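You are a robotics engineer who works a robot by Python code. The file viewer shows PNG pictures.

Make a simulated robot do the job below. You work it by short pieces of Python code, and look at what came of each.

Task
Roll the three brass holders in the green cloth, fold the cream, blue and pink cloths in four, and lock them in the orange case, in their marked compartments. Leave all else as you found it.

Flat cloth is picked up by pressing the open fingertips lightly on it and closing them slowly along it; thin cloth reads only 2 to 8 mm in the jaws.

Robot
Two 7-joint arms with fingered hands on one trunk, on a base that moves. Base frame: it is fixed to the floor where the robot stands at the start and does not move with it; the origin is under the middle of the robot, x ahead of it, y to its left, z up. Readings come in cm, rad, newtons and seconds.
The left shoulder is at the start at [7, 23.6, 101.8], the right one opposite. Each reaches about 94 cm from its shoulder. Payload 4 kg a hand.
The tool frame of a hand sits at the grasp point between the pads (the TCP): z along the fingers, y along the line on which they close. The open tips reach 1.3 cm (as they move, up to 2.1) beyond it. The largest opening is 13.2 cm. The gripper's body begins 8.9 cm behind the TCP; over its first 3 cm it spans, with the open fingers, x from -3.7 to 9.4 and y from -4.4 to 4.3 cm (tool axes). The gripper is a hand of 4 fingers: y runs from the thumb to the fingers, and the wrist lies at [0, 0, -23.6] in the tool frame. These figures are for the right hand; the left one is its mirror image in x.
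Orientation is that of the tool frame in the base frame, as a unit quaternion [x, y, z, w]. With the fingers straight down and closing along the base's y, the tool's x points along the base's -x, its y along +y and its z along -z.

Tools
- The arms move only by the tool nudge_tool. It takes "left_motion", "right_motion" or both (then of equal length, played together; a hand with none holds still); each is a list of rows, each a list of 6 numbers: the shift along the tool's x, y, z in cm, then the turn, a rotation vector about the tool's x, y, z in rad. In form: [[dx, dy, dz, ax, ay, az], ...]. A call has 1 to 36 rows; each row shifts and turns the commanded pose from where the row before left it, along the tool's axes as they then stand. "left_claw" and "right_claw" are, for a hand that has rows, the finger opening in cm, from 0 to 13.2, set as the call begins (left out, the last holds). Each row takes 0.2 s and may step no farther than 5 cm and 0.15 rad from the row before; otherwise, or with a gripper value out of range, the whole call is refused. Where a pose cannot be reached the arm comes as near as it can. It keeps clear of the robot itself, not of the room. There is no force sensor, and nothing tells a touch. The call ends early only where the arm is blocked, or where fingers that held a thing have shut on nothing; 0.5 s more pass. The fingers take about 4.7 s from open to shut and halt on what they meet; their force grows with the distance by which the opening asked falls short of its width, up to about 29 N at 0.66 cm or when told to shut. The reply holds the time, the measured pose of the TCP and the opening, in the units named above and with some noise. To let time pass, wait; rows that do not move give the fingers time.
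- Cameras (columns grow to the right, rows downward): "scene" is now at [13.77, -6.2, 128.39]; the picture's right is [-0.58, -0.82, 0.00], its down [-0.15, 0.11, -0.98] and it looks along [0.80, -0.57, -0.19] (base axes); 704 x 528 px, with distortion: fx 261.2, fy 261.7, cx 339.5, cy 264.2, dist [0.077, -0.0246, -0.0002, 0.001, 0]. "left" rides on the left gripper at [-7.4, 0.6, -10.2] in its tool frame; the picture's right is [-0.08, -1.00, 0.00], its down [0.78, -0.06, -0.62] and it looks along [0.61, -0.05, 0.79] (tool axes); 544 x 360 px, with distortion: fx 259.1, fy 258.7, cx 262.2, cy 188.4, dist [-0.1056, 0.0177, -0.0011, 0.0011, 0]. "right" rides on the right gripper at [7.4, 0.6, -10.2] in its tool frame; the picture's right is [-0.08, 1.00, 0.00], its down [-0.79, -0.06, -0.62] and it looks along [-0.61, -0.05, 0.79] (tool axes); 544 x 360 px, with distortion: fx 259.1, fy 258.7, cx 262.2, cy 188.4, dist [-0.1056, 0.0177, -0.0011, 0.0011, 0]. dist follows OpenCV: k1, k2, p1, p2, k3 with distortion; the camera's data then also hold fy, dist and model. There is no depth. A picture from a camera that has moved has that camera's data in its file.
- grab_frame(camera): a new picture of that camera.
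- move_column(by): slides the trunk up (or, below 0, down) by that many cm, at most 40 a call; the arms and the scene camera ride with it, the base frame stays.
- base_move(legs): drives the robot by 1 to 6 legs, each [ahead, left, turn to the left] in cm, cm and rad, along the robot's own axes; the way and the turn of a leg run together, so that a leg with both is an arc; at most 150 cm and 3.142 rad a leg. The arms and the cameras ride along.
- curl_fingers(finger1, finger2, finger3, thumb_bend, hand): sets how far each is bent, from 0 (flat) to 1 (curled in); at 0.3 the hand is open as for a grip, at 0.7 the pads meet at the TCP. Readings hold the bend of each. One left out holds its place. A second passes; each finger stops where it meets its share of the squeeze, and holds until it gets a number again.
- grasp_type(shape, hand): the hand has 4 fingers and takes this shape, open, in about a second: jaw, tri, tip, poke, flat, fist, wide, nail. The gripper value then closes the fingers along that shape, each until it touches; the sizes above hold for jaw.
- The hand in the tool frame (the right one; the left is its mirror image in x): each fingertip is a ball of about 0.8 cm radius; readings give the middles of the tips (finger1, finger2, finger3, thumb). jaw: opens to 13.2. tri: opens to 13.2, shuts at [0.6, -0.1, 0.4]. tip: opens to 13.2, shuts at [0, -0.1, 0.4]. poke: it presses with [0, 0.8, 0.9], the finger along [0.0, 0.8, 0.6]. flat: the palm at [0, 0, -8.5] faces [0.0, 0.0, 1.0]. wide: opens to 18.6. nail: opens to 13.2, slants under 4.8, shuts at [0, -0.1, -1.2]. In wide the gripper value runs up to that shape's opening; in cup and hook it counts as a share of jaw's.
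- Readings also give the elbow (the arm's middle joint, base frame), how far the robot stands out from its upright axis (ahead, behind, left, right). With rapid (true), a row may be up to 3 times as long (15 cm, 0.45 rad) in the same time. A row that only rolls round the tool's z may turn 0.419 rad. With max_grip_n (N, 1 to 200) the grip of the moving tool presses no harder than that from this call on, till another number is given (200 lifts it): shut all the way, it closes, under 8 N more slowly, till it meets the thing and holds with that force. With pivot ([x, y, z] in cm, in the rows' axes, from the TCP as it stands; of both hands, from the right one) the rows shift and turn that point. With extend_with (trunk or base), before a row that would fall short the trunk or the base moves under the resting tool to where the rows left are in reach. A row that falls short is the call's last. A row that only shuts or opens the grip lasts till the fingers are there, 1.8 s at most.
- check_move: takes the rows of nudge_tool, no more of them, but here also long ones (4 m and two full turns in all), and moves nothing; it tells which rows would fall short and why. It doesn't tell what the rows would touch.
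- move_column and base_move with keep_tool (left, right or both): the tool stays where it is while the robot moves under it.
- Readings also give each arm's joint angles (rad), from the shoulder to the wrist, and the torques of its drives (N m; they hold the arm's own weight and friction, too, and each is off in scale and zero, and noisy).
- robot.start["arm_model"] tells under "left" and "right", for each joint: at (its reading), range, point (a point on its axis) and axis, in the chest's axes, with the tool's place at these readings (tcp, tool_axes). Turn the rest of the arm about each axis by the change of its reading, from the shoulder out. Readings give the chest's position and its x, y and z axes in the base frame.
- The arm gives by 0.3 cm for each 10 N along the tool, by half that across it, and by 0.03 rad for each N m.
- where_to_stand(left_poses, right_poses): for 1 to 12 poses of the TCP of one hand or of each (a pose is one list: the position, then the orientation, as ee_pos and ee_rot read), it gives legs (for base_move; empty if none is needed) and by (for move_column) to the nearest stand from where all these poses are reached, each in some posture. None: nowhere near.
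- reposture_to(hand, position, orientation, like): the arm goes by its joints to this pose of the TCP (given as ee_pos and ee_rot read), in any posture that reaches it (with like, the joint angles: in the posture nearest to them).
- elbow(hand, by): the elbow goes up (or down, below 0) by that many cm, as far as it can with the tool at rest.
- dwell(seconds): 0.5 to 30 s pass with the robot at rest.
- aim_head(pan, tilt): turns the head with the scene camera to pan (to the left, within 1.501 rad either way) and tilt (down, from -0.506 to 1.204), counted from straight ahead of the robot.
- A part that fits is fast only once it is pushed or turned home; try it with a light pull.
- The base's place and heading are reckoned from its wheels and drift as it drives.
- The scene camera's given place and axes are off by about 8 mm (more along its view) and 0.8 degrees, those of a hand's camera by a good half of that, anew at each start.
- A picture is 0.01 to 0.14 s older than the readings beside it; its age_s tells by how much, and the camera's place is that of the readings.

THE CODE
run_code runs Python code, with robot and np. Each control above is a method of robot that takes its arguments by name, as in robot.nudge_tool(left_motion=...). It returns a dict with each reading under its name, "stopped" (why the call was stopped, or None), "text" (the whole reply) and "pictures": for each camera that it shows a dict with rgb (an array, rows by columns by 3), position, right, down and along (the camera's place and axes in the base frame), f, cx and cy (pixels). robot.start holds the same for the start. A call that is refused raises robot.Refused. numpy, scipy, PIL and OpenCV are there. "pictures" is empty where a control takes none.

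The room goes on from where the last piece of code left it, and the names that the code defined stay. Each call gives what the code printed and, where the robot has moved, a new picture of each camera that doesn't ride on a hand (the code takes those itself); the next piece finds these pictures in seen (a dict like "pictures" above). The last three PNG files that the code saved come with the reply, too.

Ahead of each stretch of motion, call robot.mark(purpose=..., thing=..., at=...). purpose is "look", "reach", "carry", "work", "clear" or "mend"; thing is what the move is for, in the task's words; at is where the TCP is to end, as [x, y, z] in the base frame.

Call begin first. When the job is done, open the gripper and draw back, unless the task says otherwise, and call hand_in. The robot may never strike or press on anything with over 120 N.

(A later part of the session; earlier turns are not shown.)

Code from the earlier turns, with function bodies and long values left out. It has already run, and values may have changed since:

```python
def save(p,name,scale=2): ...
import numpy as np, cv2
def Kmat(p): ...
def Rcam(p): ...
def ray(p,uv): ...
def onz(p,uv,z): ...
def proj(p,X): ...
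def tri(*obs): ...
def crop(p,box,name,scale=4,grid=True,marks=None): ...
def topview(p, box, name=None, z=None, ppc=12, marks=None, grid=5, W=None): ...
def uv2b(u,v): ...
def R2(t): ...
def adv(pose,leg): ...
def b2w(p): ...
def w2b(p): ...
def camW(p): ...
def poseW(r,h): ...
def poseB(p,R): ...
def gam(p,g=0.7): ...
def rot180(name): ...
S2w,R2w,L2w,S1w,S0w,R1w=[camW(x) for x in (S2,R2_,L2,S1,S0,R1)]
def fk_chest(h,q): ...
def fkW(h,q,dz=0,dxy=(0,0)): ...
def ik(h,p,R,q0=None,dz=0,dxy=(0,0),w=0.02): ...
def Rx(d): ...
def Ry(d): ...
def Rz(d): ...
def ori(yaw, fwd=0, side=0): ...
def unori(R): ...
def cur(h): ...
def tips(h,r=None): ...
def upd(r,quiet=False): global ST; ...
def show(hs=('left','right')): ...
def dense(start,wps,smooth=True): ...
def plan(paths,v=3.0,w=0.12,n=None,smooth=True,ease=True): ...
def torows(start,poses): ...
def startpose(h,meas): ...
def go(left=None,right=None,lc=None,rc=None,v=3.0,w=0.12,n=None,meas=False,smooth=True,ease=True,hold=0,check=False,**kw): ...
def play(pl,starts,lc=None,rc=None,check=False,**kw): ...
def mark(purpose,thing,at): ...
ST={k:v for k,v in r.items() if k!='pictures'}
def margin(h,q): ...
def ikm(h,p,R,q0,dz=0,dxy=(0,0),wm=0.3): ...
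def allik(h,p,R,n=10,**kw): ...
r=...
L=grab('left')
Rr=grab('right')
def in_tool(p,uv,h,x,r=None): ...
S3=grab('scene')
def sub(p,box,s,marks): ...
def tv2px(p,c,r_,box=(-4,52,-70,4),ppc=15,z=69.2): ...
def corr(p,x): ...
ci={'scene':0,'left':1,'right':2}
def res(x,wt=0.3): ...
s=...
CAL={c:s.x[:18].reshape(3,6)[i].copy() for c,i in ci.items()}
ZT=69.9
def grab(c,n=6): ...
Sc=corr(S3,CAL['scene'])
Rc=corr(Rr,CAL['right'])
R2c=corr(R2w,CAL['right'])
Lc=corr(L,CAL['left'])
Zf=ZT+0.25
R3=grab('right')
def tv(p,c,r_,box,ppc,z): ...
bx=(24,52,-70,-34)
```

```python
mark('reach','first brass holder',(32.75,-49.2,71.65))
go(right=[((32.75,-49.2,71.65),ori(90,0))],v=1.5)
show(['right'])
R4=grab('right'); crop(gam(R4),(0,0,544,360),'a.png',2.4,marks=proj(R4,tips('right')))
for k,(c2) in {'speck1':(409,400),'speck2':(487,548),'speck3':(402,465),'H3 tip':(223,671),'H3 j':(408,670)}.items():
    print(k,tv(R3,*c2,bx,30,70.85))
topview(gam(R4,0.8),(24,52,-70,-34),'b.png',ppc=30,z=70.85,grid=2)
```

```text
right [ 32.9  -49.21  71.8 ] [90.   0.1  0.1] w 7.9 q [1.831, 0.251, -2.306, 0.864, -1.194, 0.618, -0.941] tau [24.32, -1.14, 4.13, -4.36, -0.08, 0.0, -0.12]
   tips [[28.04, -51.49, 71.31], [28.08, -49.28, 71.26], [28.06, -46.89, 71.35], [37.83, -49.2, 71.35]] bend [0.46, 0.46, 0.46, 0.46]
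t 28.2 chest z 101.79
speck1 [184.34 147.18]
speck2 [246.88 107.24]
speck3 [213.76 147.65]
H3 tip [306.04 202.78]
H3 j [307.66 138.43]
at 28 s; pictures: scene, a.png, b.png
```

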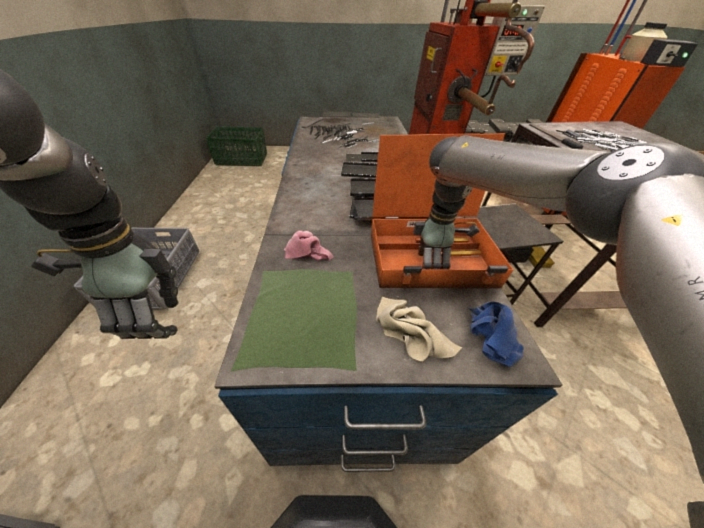

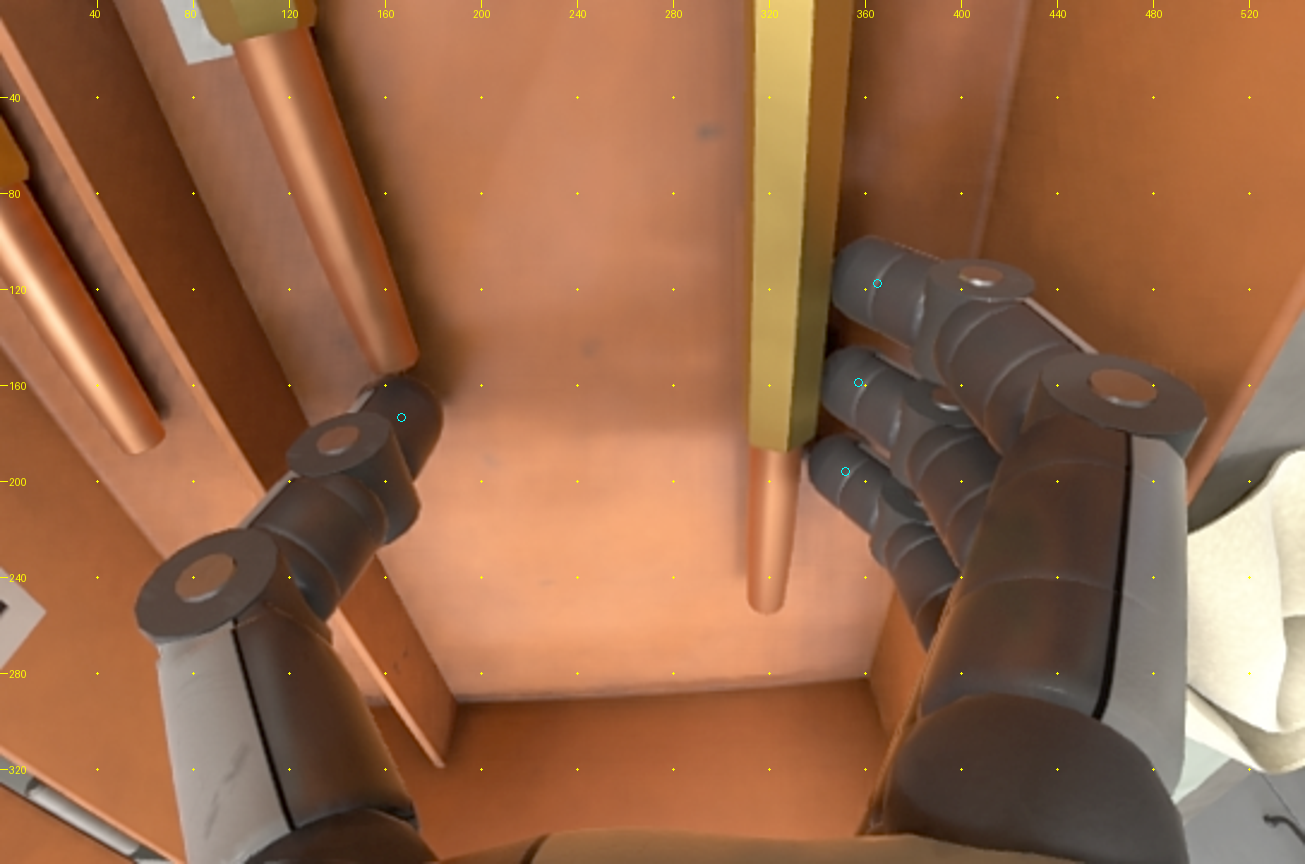

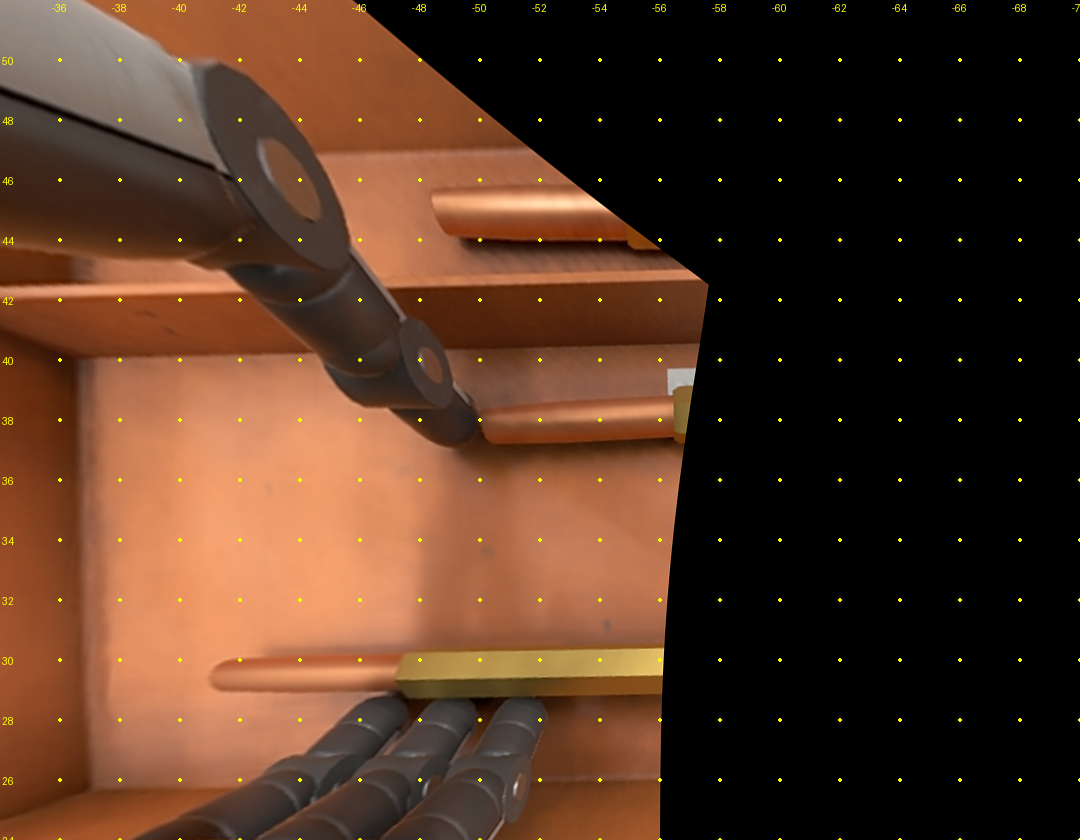

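```python
print(tri((R3,(246.9,107.2)),(R4,(245.5,144.5))),tri((R3,(282.5,37.5)),(R4,(293.8,54))),tri((R3,(135,15)),(R4,(85,25.5))))
print(tri((R3,(126.5,16.5)),(R4,(77.5,26.5))), 'H3 top corner',tri((R3,(309.5,138.7)),(R4,(327.5,187.3))))
print('div top left end',tri((R3,(193.5,265.5)),(R4,(183,318.5))),'div bottom',tri((R3,(198,246)),(R4,(189.5,292))),'corner',tri((R3,(345,235.5)),(R4,(361.5,282))))
```

```text
(array([ 33.7 , -50.12,  70.56]), [0.9, 1.2]) (array([ 31.23, -54.3 ,  71.12]), [0.4, 0.6]) (array([ 39.47, -56.25,  70.71]), [0.5, 0.7])
(array([ 40.45, -56.25,  69.73]), [0.3, 0.5]) H3 top corner (array([ 29.72, -48.3 ,  72.2 ]), [0.5, 0.7])
div top left end (array([ 40.48, -35.91,  72.84]), [0.5, 0.5]) div bottom (array([ 40.49, -35.81,  70.36]), [0.7, 0.8]) corner (array([ 25.54, -36.51,  70.58]), [0.5, 0.6])
at 28 s; pictures: none, as the robot has not moved
```

```python
def grip(lc=None,rc=None,n=1,**kw):
    args={}
    if lc is not None: args.update(left_motion=[[0]*6]*n,left_claw=float(lc))
    if rc is not None: args.update(right_motion=[[0]*6]*n,right_claw=float(rc))
    r=robot.nudge_tool(**args,**kw); upd(r); return r
mark('reach','first brass holder',(32.75,-49.2,71.65))
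grip(rc=0,n=6,max_grip_n=20)
show(['right'])
R5=grab('right'); crop(gam(R5),(0,0,544,360),'a.png',2.4,marks=proj(R5,tips('right')))
```

```text
right [ 32.86 -49.19  71.81] [90.   0.1  0.1] w 1.31 q [1.831, 0.251, -2.306, 0.866, -1.192, 0.616, -0.941] tau [23.86, -0.62, 4.54, -4.04, 0.05, 0.04, -0.09]
   tips [[32.04, -51.49, 71.26], [32.06, -49.22, 71.37], [32.25, -46.82, 71.32], [34.81, -49.16, 71.49]] bend [0.7, 0.7, 0.71, 0.63]
t 33.2 chest z 101.79
at 33 s; pictures: scene, a.png
```

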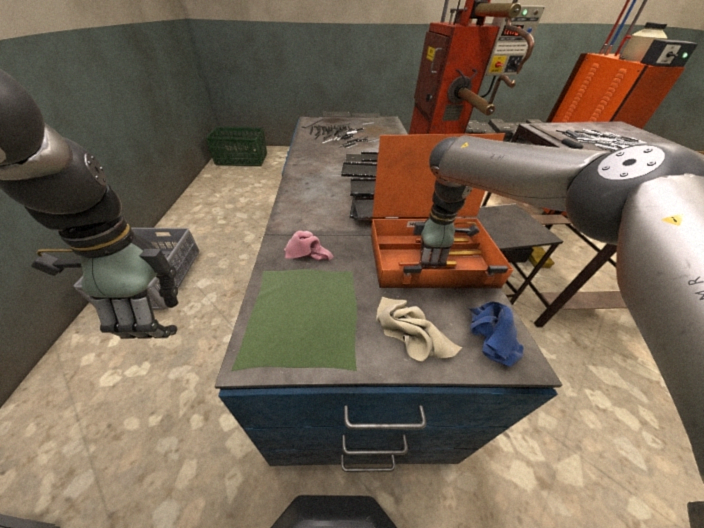

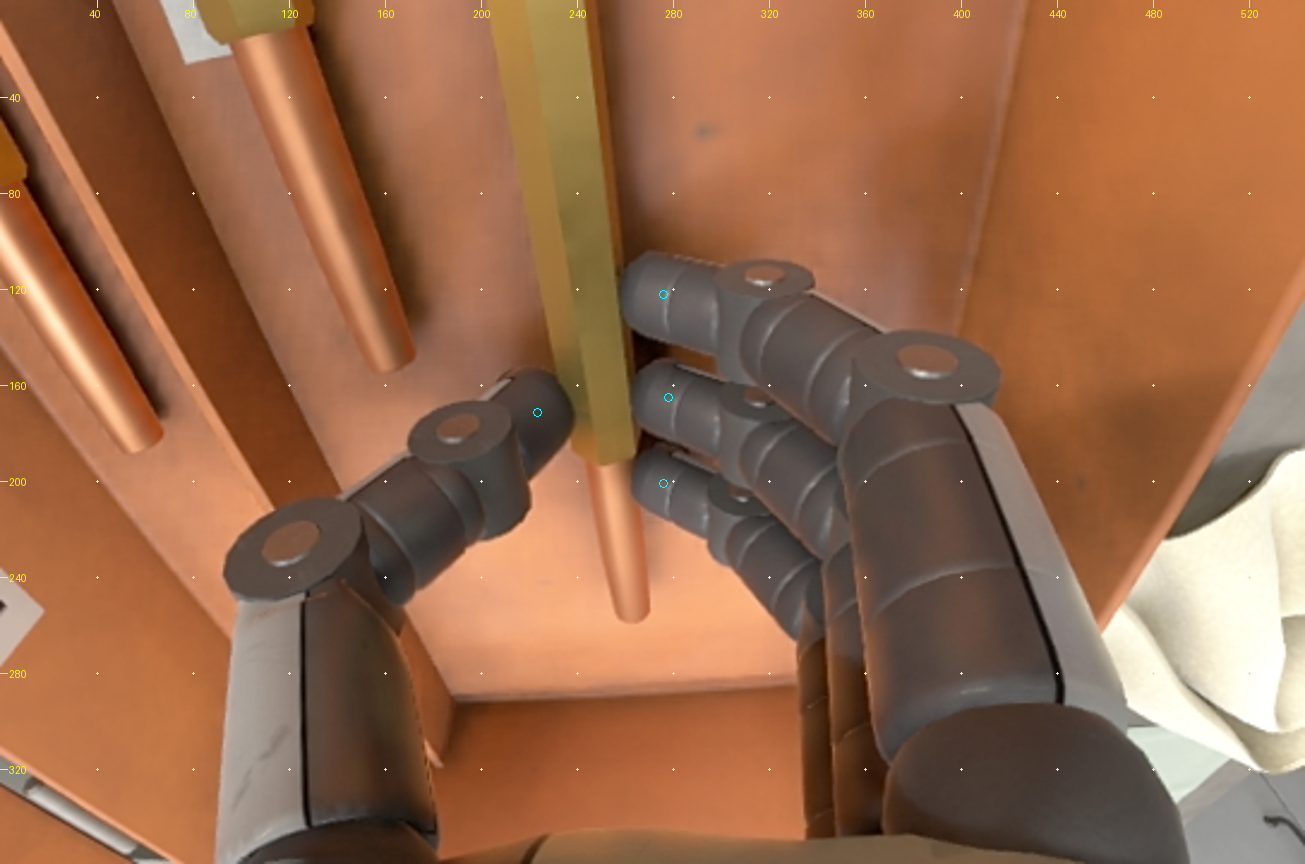

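```python
mark('carry','first brass holder',(13.0,-15.6,71.6))
go(right=[((32.7,-49.0,78),ori(90,0),2.0),((29,-43,83.5),ori(90,0)),((16,-21,80),ori(90,0)),((13.0,-15.6,73.2),ori(90,0),2.2)],v=3.5)
show(['right'])
R6=grab('right'); crop(gam(R6),(0,0,544,360),'a.png',2.2,marks=proj(R6,tips('right')))
L6=grab('left'); crop(gam(L6),(160,100,480,330),'b.png',3.5,marks=proj(L6,tips('right')))
```

```text
right [ 13.17 -15.51  73.42] [90.3  0.2  0.3] w 1.34 q [1.953, -0.093, -1.976, 1.491, -1.152, 0.41, 0.009] tau [20.36, 2.72, 7.43, -3.38, -0.06, 0.1, -0.12]
   tips [[12.36, -17.81, 72.87], [12.37, -15.54, 72.98], [12.62, -13.19, 73.07], [15.12, -15.46, 73.11]] bend [0.7, 0.7, 0.71, 0.62]
t 38.2 chest z 101.76
at 38 s; pictures: scene, a.png, b.png
```

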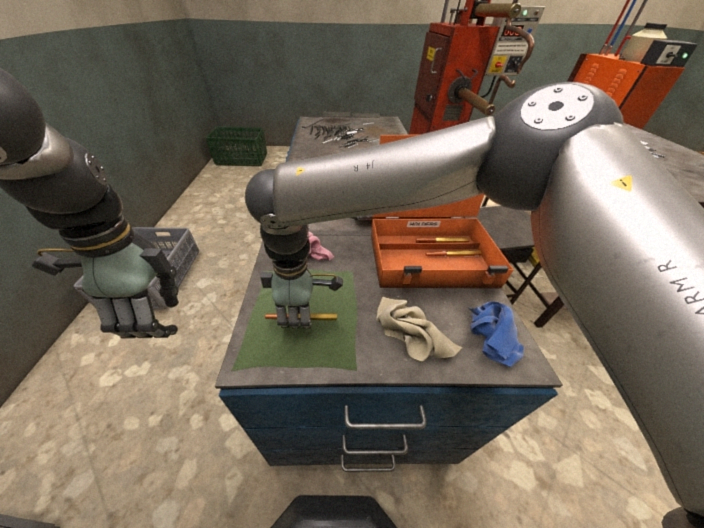

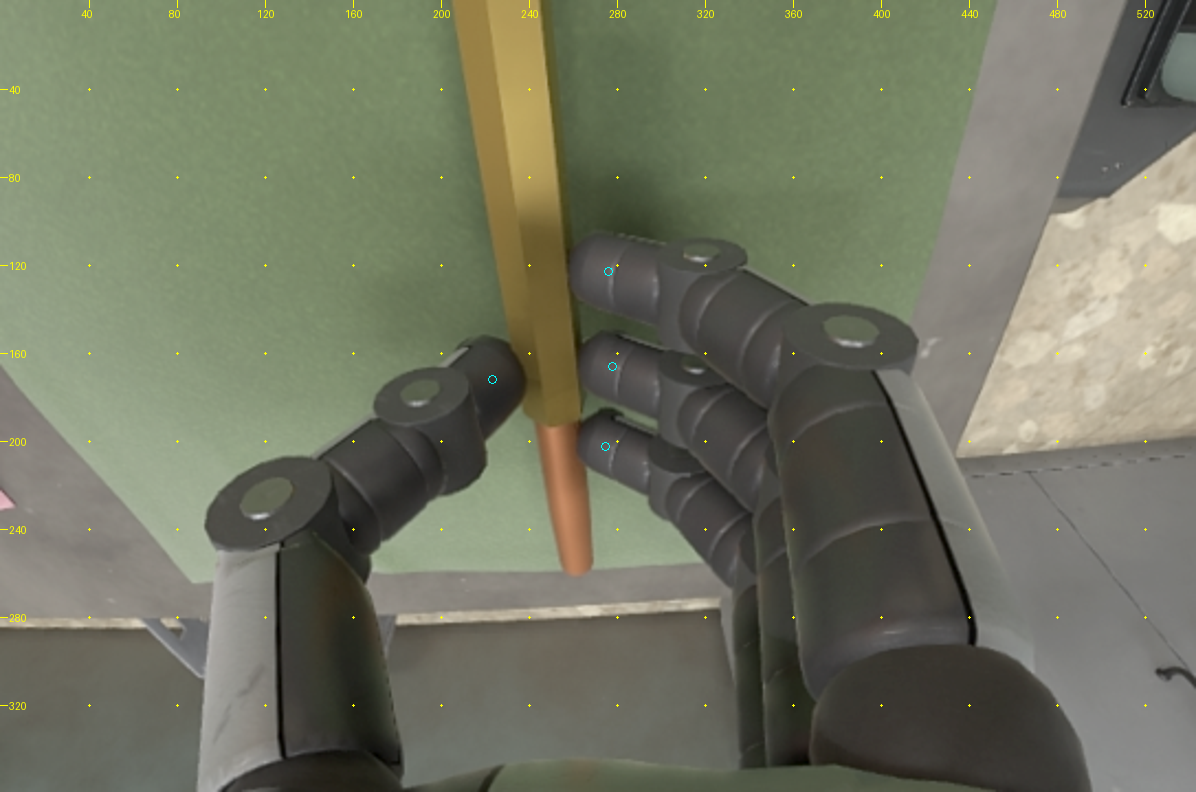

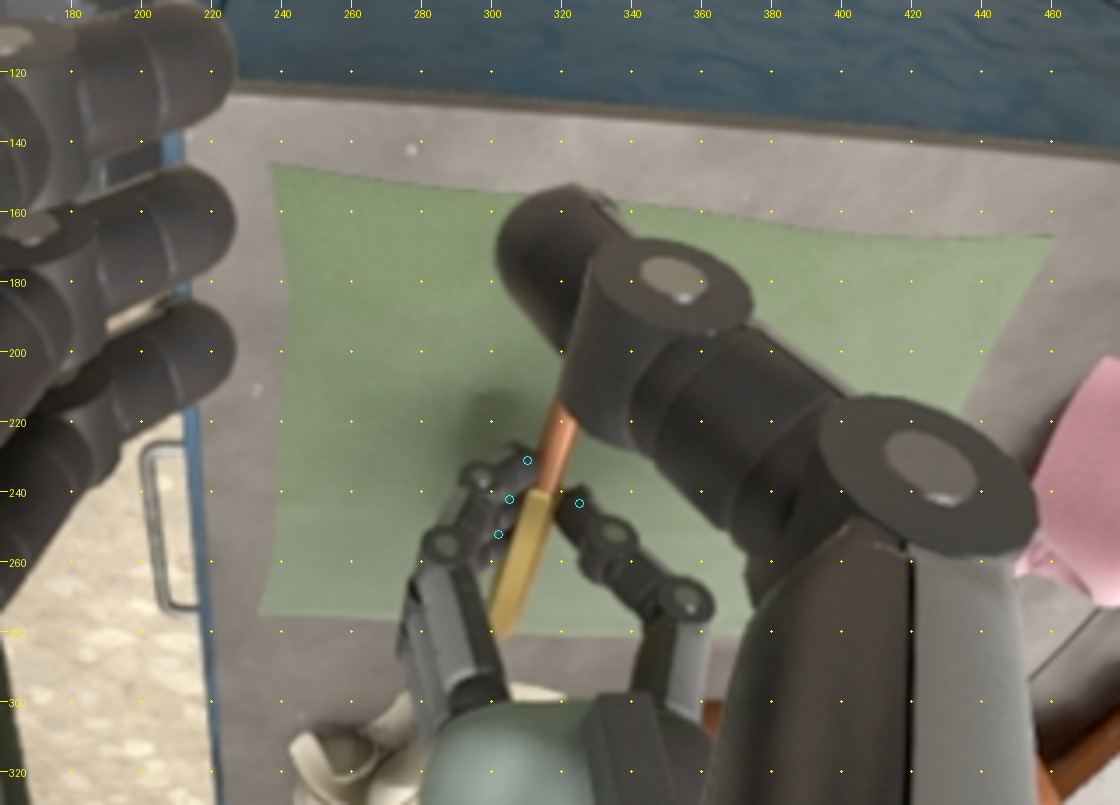

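```python
topview(gam(R6,0.8),(-2,36,-32,2),'b.png',ppc=24,z=70.15,grid=2)
mark('carry','first brass holder',(13.0,-15.6,71.5))
go(right=[((13.05,-15.6,71.5),ori(90,0))],v=0.8,meas=True)
show(['right'])
mark('clear','first brass holder',(13.0,-15.6,76))
grip(rc=3.2,n=1)
show(['right'])
R7=grab('right'); crop(gam(R7),(0,0,544,360),'a.png',2.2,marks=proj(R7,tips('right')))
```

```text
right [ 13.04 -15.68  71.49] [89.7 -0.  -0.4] w 1.28 q [1.929, -0.108, -2.011, 1.485, -1.126, 0.393, 0.026] tau [19.9, 3.39, 7.6, -2.83, 0.04, -0.07, -0.06]
   tips [[12.2, -17.98, 70.97], [12.24, -15.71, 71.05], [12.47, -13.37, 70.91], [14.99, -15.67, 71.17]] bend [0.7, 0.7, 0.71, 0.63]
t 39.2 chest z 101.83
right [ 13.01 -15.7   71.43] [89.7  0.1 -0.3] w 3.36 q [1.929, -0.108, -2.011, 1.487, -1.126, 0.389, 0.026] tau [19.36, 3.69, 7.08, -2.48, 0.08, -0.07, -0.07]
   tips [[10.6, -18.04, 70.89], [10.69, -15.66, 70.94], [10.65, -13.47, 70.85], [15.57, -15.75, 71.12]] bend [0.6, 0.61, 0.6, 0.59]
t 41.5 chest z 101.84
at 42 s; pictures: scene, b.png, a.png
```

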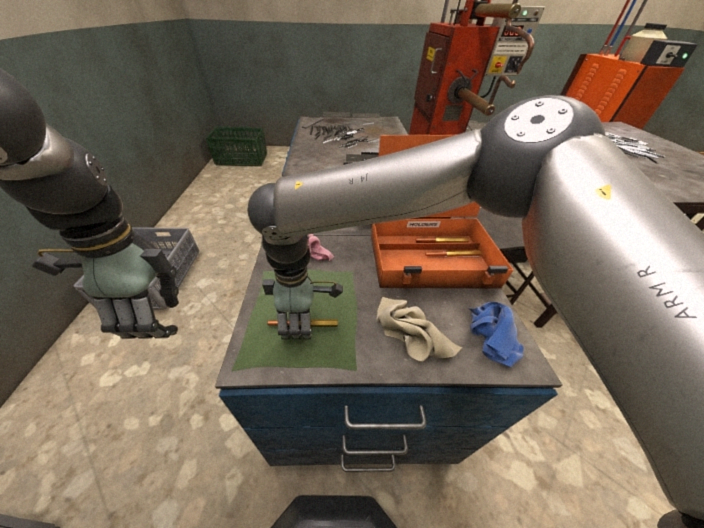

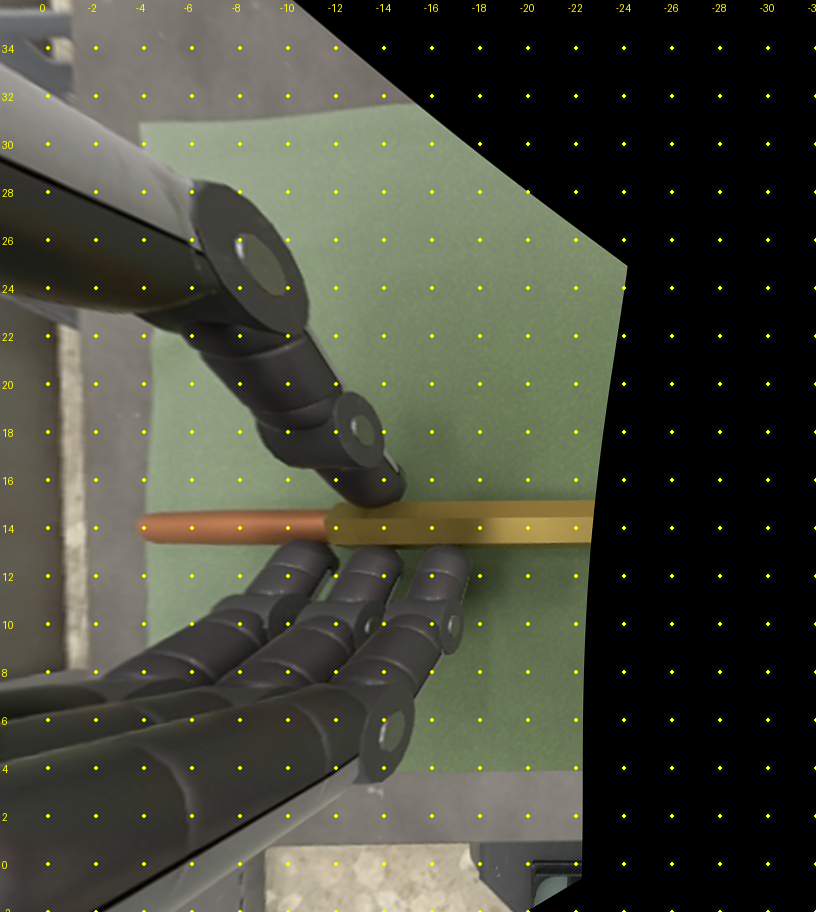

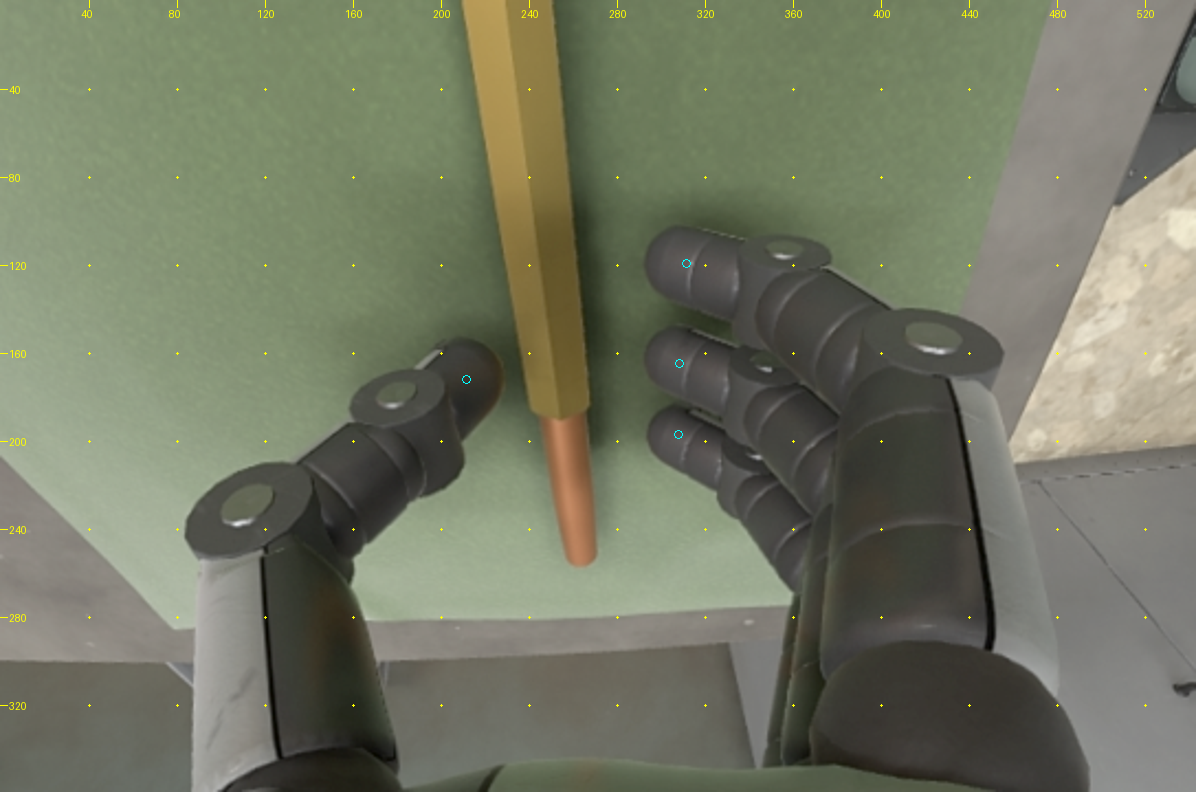

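```python
path=[((13.1,-15.7,74.5),ori(90,0),2.0),((20,-32,83),ori(90,0)),((31,-54,83),ori(90,0)),((33.2,-59.5,76.5),ori(90,0),2.2)]
go(right=path+[((33.2,-59.5,71.7),None)],v=3.5,meas=True,check=True)
mark('reach','second brass holder',(33.2,-59.5,71.7))
go(right=path,rc=11.3,v=3.5,meas=True)
show(['right'])
R8=grab('right'); crop(gam(R8),(0,0,544,360),'a.png',2.2,marks=proj(R8,tips('right')))
topview(gam(R8,0.8),(24,52,-70,-34),'b.png',ppc=30,z=71.1,grid=2,marks=tips('right'))
```

```text
21 rows: every row is in reach
right fingertips at the last pose, as now bent (base frame): [[109.5, -33.6, 71.0], [107.5, -32.6, 71.0], [105.3, -31.7, 71.0], [109.4, -28.1, 71.2]]
right [ 33.28 -59.47  76.33] [90.1 -0.2  0.4] w 11.26 q [1.899, 0.298, -2.532, 0.731, -1.18, 0.845, -1.136] tau [25.08, -1.08, 2.79, -4.59, -0.03, -0.07, -0.08]
   tips [[26.91, -61.75, 75.73], [26.89, -59.47, 75.81], [26.88, -57.15, 75.81], [39.94, -59.49, 75.91]] bend [0.36, 0.36, 0.36, 0.36]
t 46.5 chest z 101.74
at 47 s; pictures: scene, a.png, b.png
```

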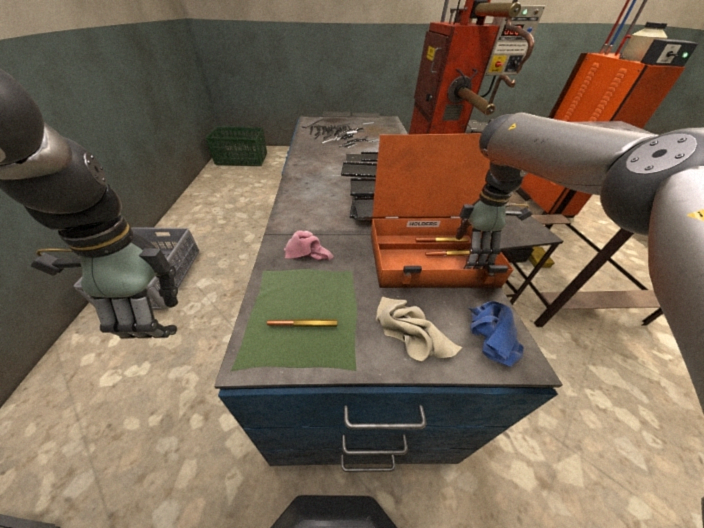

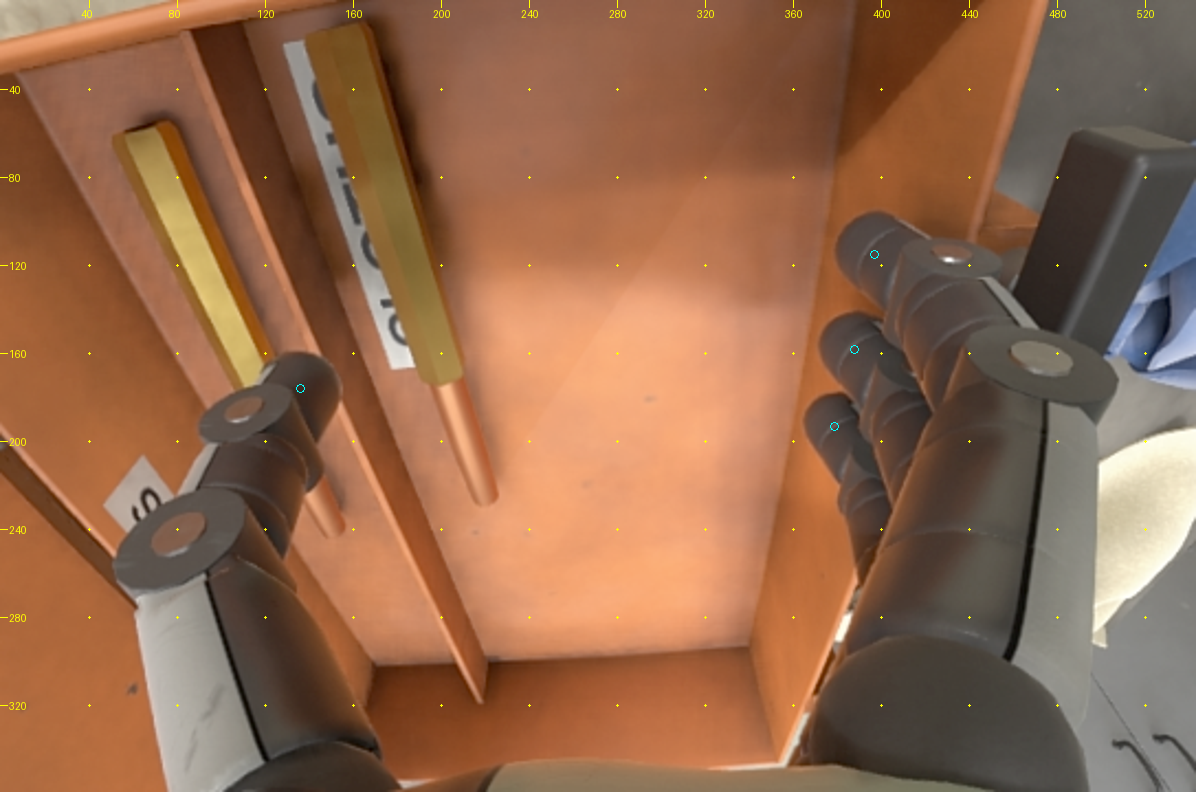

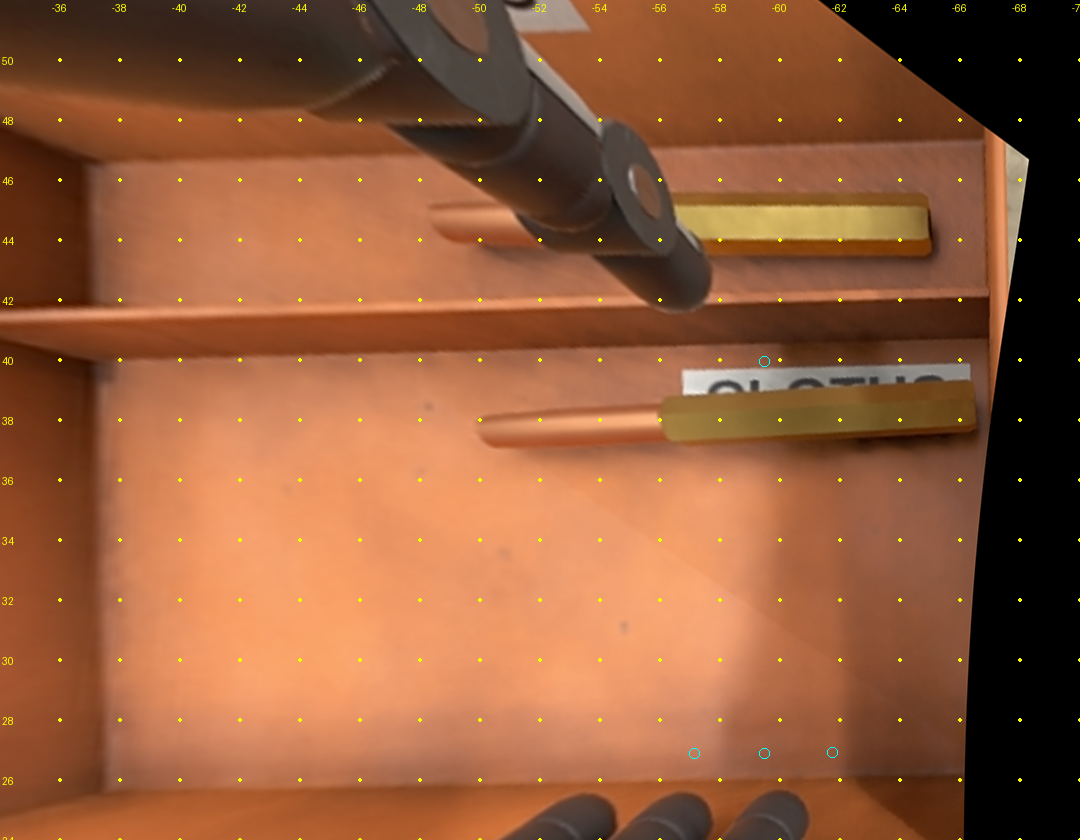

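```python
mark('reach','second brass holder',(33.2,-59.5,71.75))
go(right=[((33.17,-59.6,71.75),ori(90,0))],v=1.2,meas=True)
show(['right'])
R9=grab('right'); crop(gam(R9),(0,0,544,360),'a.png',2.2,marks=proj(R9,tips('right')))
p,R=cur('right')
if p[2]<71.95 and abs(ST['right_bend'][3]-0.36)<0.02:
    go(right=[((33.17,-59.6,71.75),None,0.1),((34.2,-59.6,71.75),None,0.1)],rc=0,n=17,max_grip_n=20,ease=False)
    show(['right'])
    R10=grab('right'); crop(gam(R10),(0,0,544,360),'b.png',2.2,marks=proj(R10,tips('right')))
```

```text
right [ 33.21 -59.62  71.82] [90.3  0.1 -0.1] w 11.26 q [1.806, 0.333, -2.417, 0.717, -1.187, 0.71, -1.154] tau [21.75, -1.47, 2.63, -3.41, -1.09, 0.59, -0.07]
   tips [[26.93, -61.97, 71.2], [26.91, -59.69, 71.18], [26.81, -57.32, 71.24], [39.87, -59.63, 71.44]] bend [0.37, 0.36, 0.36, 0.36]
t 48.0 chest z 101.89
right [ 34.13 -59.67  71.9 ] [90.   0.  -0.2] w 1.41 q [1.772, 0.265, -2.505, 0.595, -1.168, 0.82, -1.169] tau [23.06, -1.39, 2.83, -4.56, 0.5, 0.05, -0.15]
   tips [[33.39, -61.96, 71.45], [33.36, -59.74, 71.48], [33.5, -57.38, 71.47], [36.24, -59.71, 71.59]] bend [0.71, 0.71, 0.7, 0.62]
t 56.4 chest z 101.89
at 56 s; pictures: scene, a.png, b.png
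```

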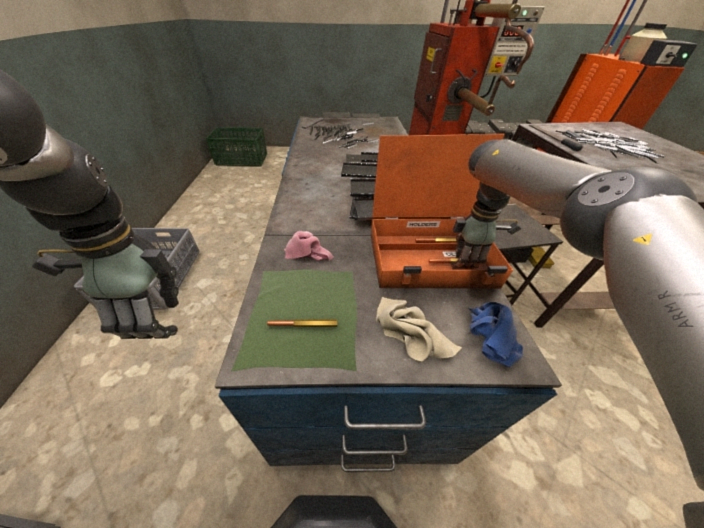

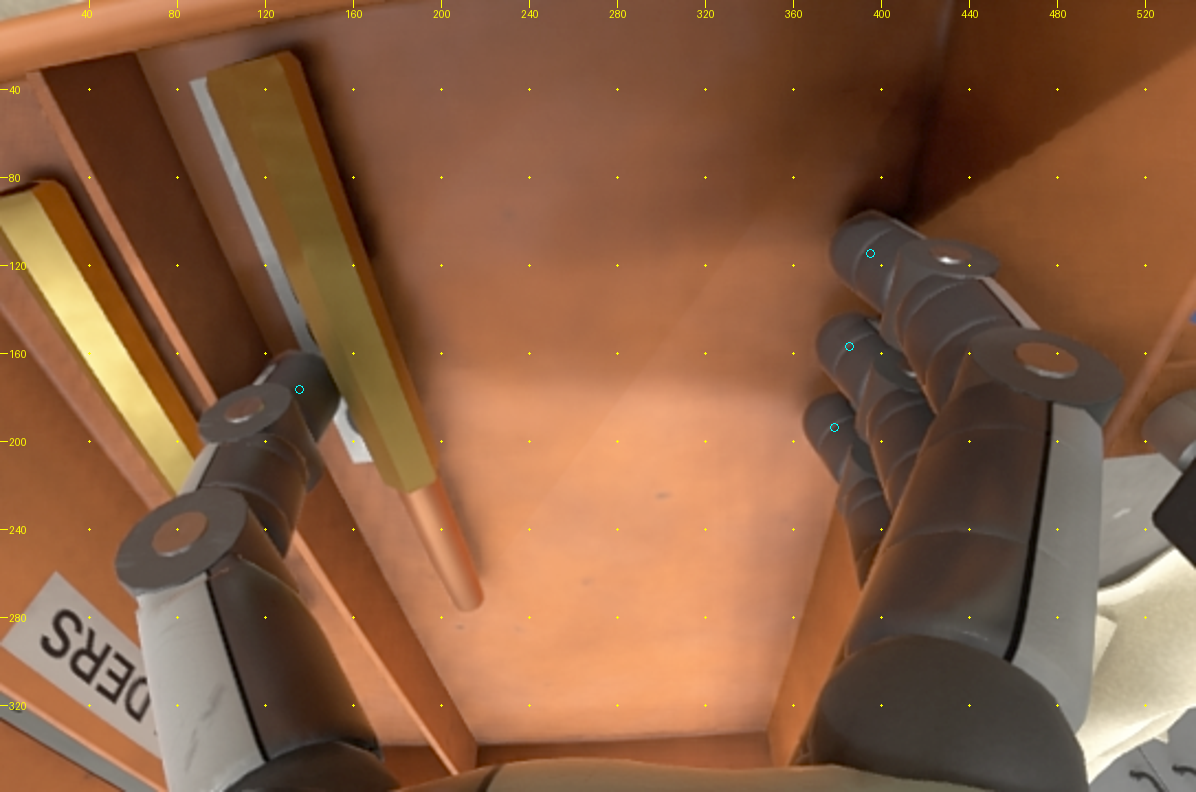

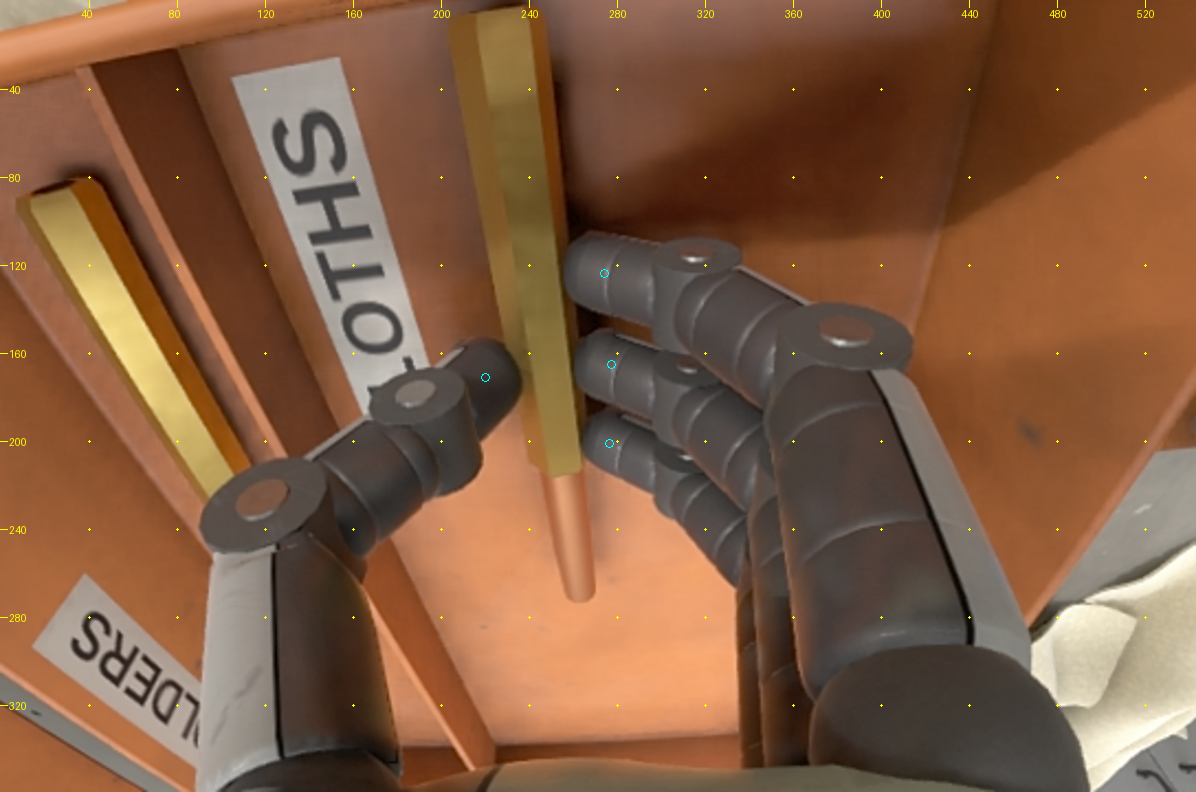

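```python
mark('carry','second brass holder',(10.9,-17.3,71.8))
go(right=[((33.4,-59.0,78),ori(90,1),2.0),((29,-51,84),ori(90,5)),((14,-23,80),ori(90,24)),((10.7,-17.3,73.5),ori(90,28),2.2)],v=3.5,meas=True)
show(['right'])
R11=grab('right'); crop(gam(R11),(0,0,544,360),'a.png',2.2,marks=proj(R11,tips('right')))
topview(gam(R11,0.8),(0,24,-30,0),'b.png',ppc=34,z=70.85,grid=2)
L7=grab('left'); crop(gam(L7),(220,160,400,320),'c.png',5,marks=proj(L7,tips('right')))
```

```text
right [ 10.83 -17.22  73.34] [89.9 28.   0.2] w 1.41 q [2.007, -0.108, -1.953, 1.955, -1.23, -0.194, 0.463] tau [16.63, 4.33, 7.06, -2.45, -0.32, -0.68, -0.12]
   tips [[10.39, -19.51, 72.58], [10.35, -17.29, 72.61], [10.47, -14.93, 72.68], [12.84, -17.27, 74.06]] bend [0.71, 0.71, 0.7, 0.62]
t 61.8 chest z 101.88
at 62 s; pictures: scene, a.png, b.png, c.png
```

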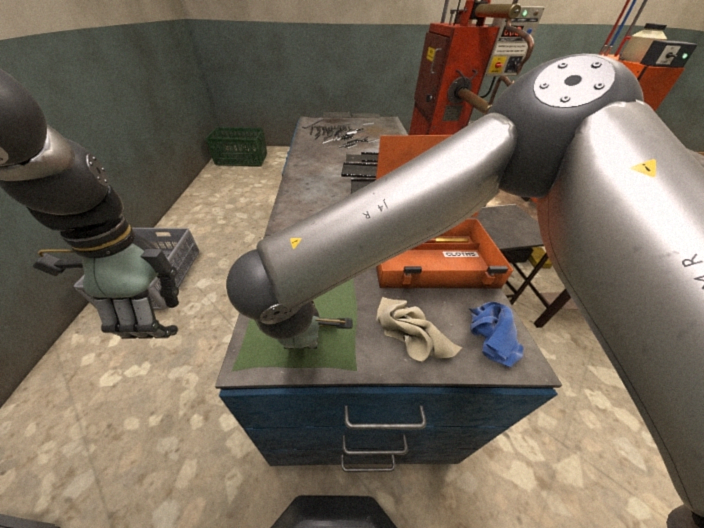

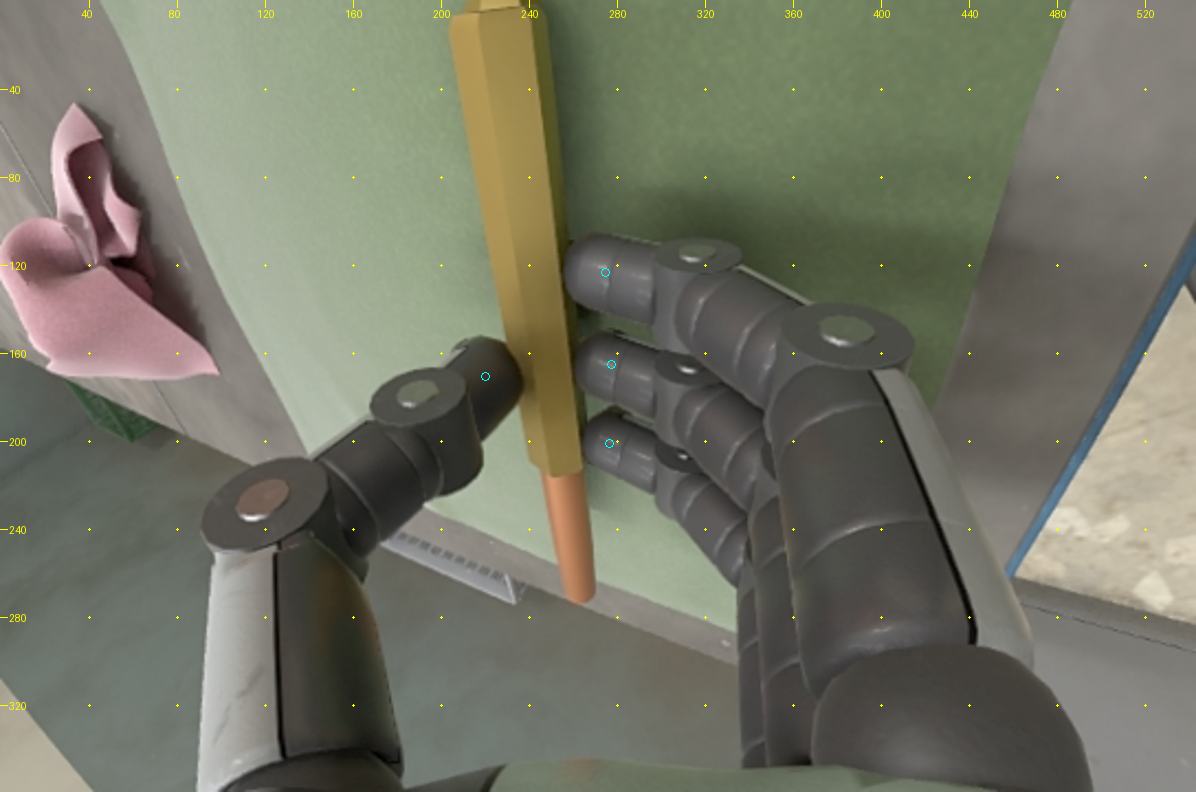

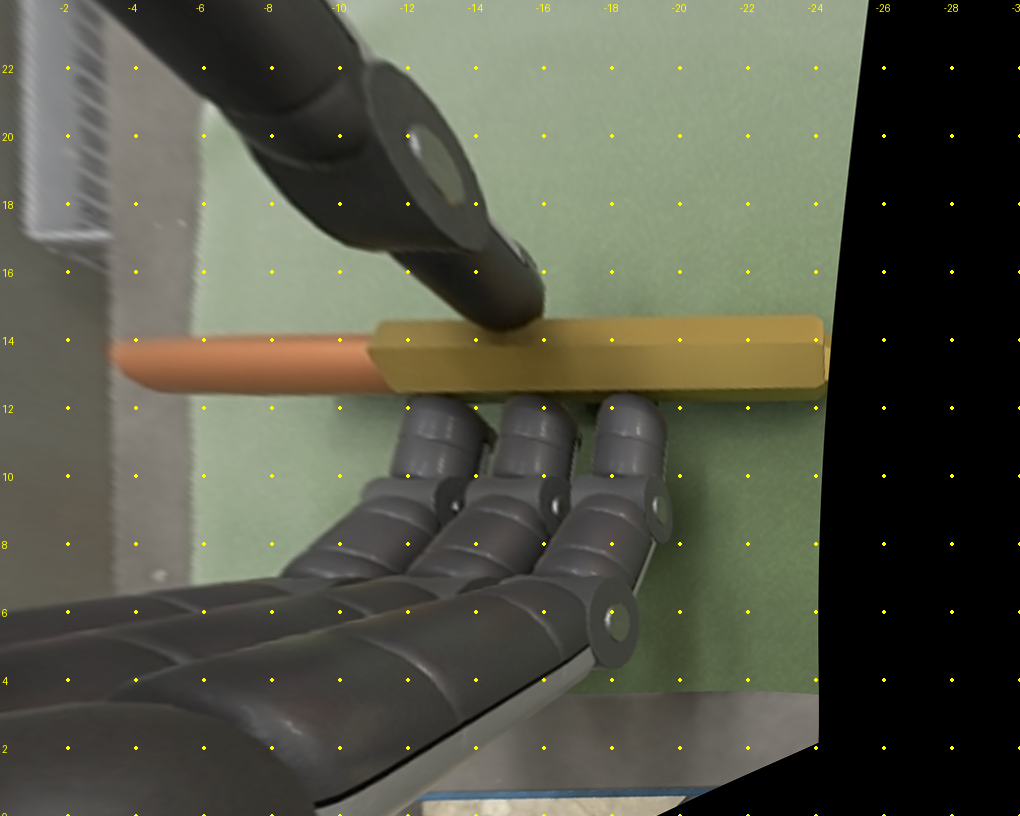

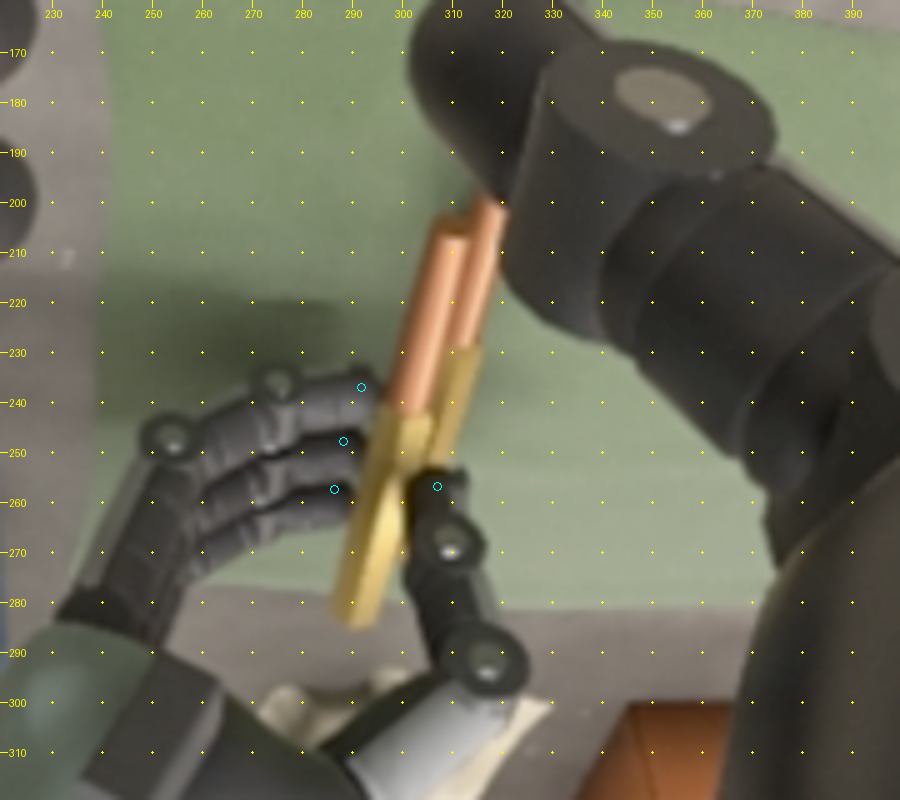

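```python
mark('carry','second brass holder',(10.65,-17.5,71.8))
go(right=[((10.65,-17.5,71.8),ori(90,28))],v=0.7,meas=True)
show(['right'])
mark('clear','second brass holder',(10.65,-17.5,71.8))
r=robot.curl_fingers(thumb_bend=0.5,hand='right'); upd(r)
show(['right'])
R12=grab('right'); crop(gam(R12),(0,0,544,360),'a.png',2.2,marks=proj(R12,tips('right')))
L7=grab('left'); crop(gam(L7),(220,160,400,320),'c.png',5,marks=proj(L7,tips('right')))
```

```text
right [ 10.6  -17.52  71.79] [89.9 27.9 -0.4] w 1.38 q [1.981, -0.122, -1.979, 1.951, -1.227, -0.218, 0.468] tau [17.21, 3.62, 7.13, -1.77, -0.43, -0.58, -0.09]
   tips [[10.34, -19.84, 71.09], [10.12, -17.6, 71.06], [10.24, -15.24, 71.11], [12.71, -17.58, 72.46]] bend [0.71, 0.71, 0.71, 0.62]
t 62.9 chest z 101.88
right [ 10.59 -17.53  71.78] [89.9 27.9 -0.4] w 4.0 q [1.979, -0.122, -1.979, 1.951, -1.227, -0.22, 0.469] tau [16.64, 2.9, 7.1, -1.76, -0.34, -0.45, -0.07]
   tips [[10.23, -19.86, 71.09], [10.11, -17.6, 71.05], [10.24, -15.24, 71.1], [14.56, -17.52, 73.52]] bend [0.71, 0.71, 0.71, 0.5]
t 63.8 chest z 101.88
at 64 s; pictures: scene, a.png, c.png
```

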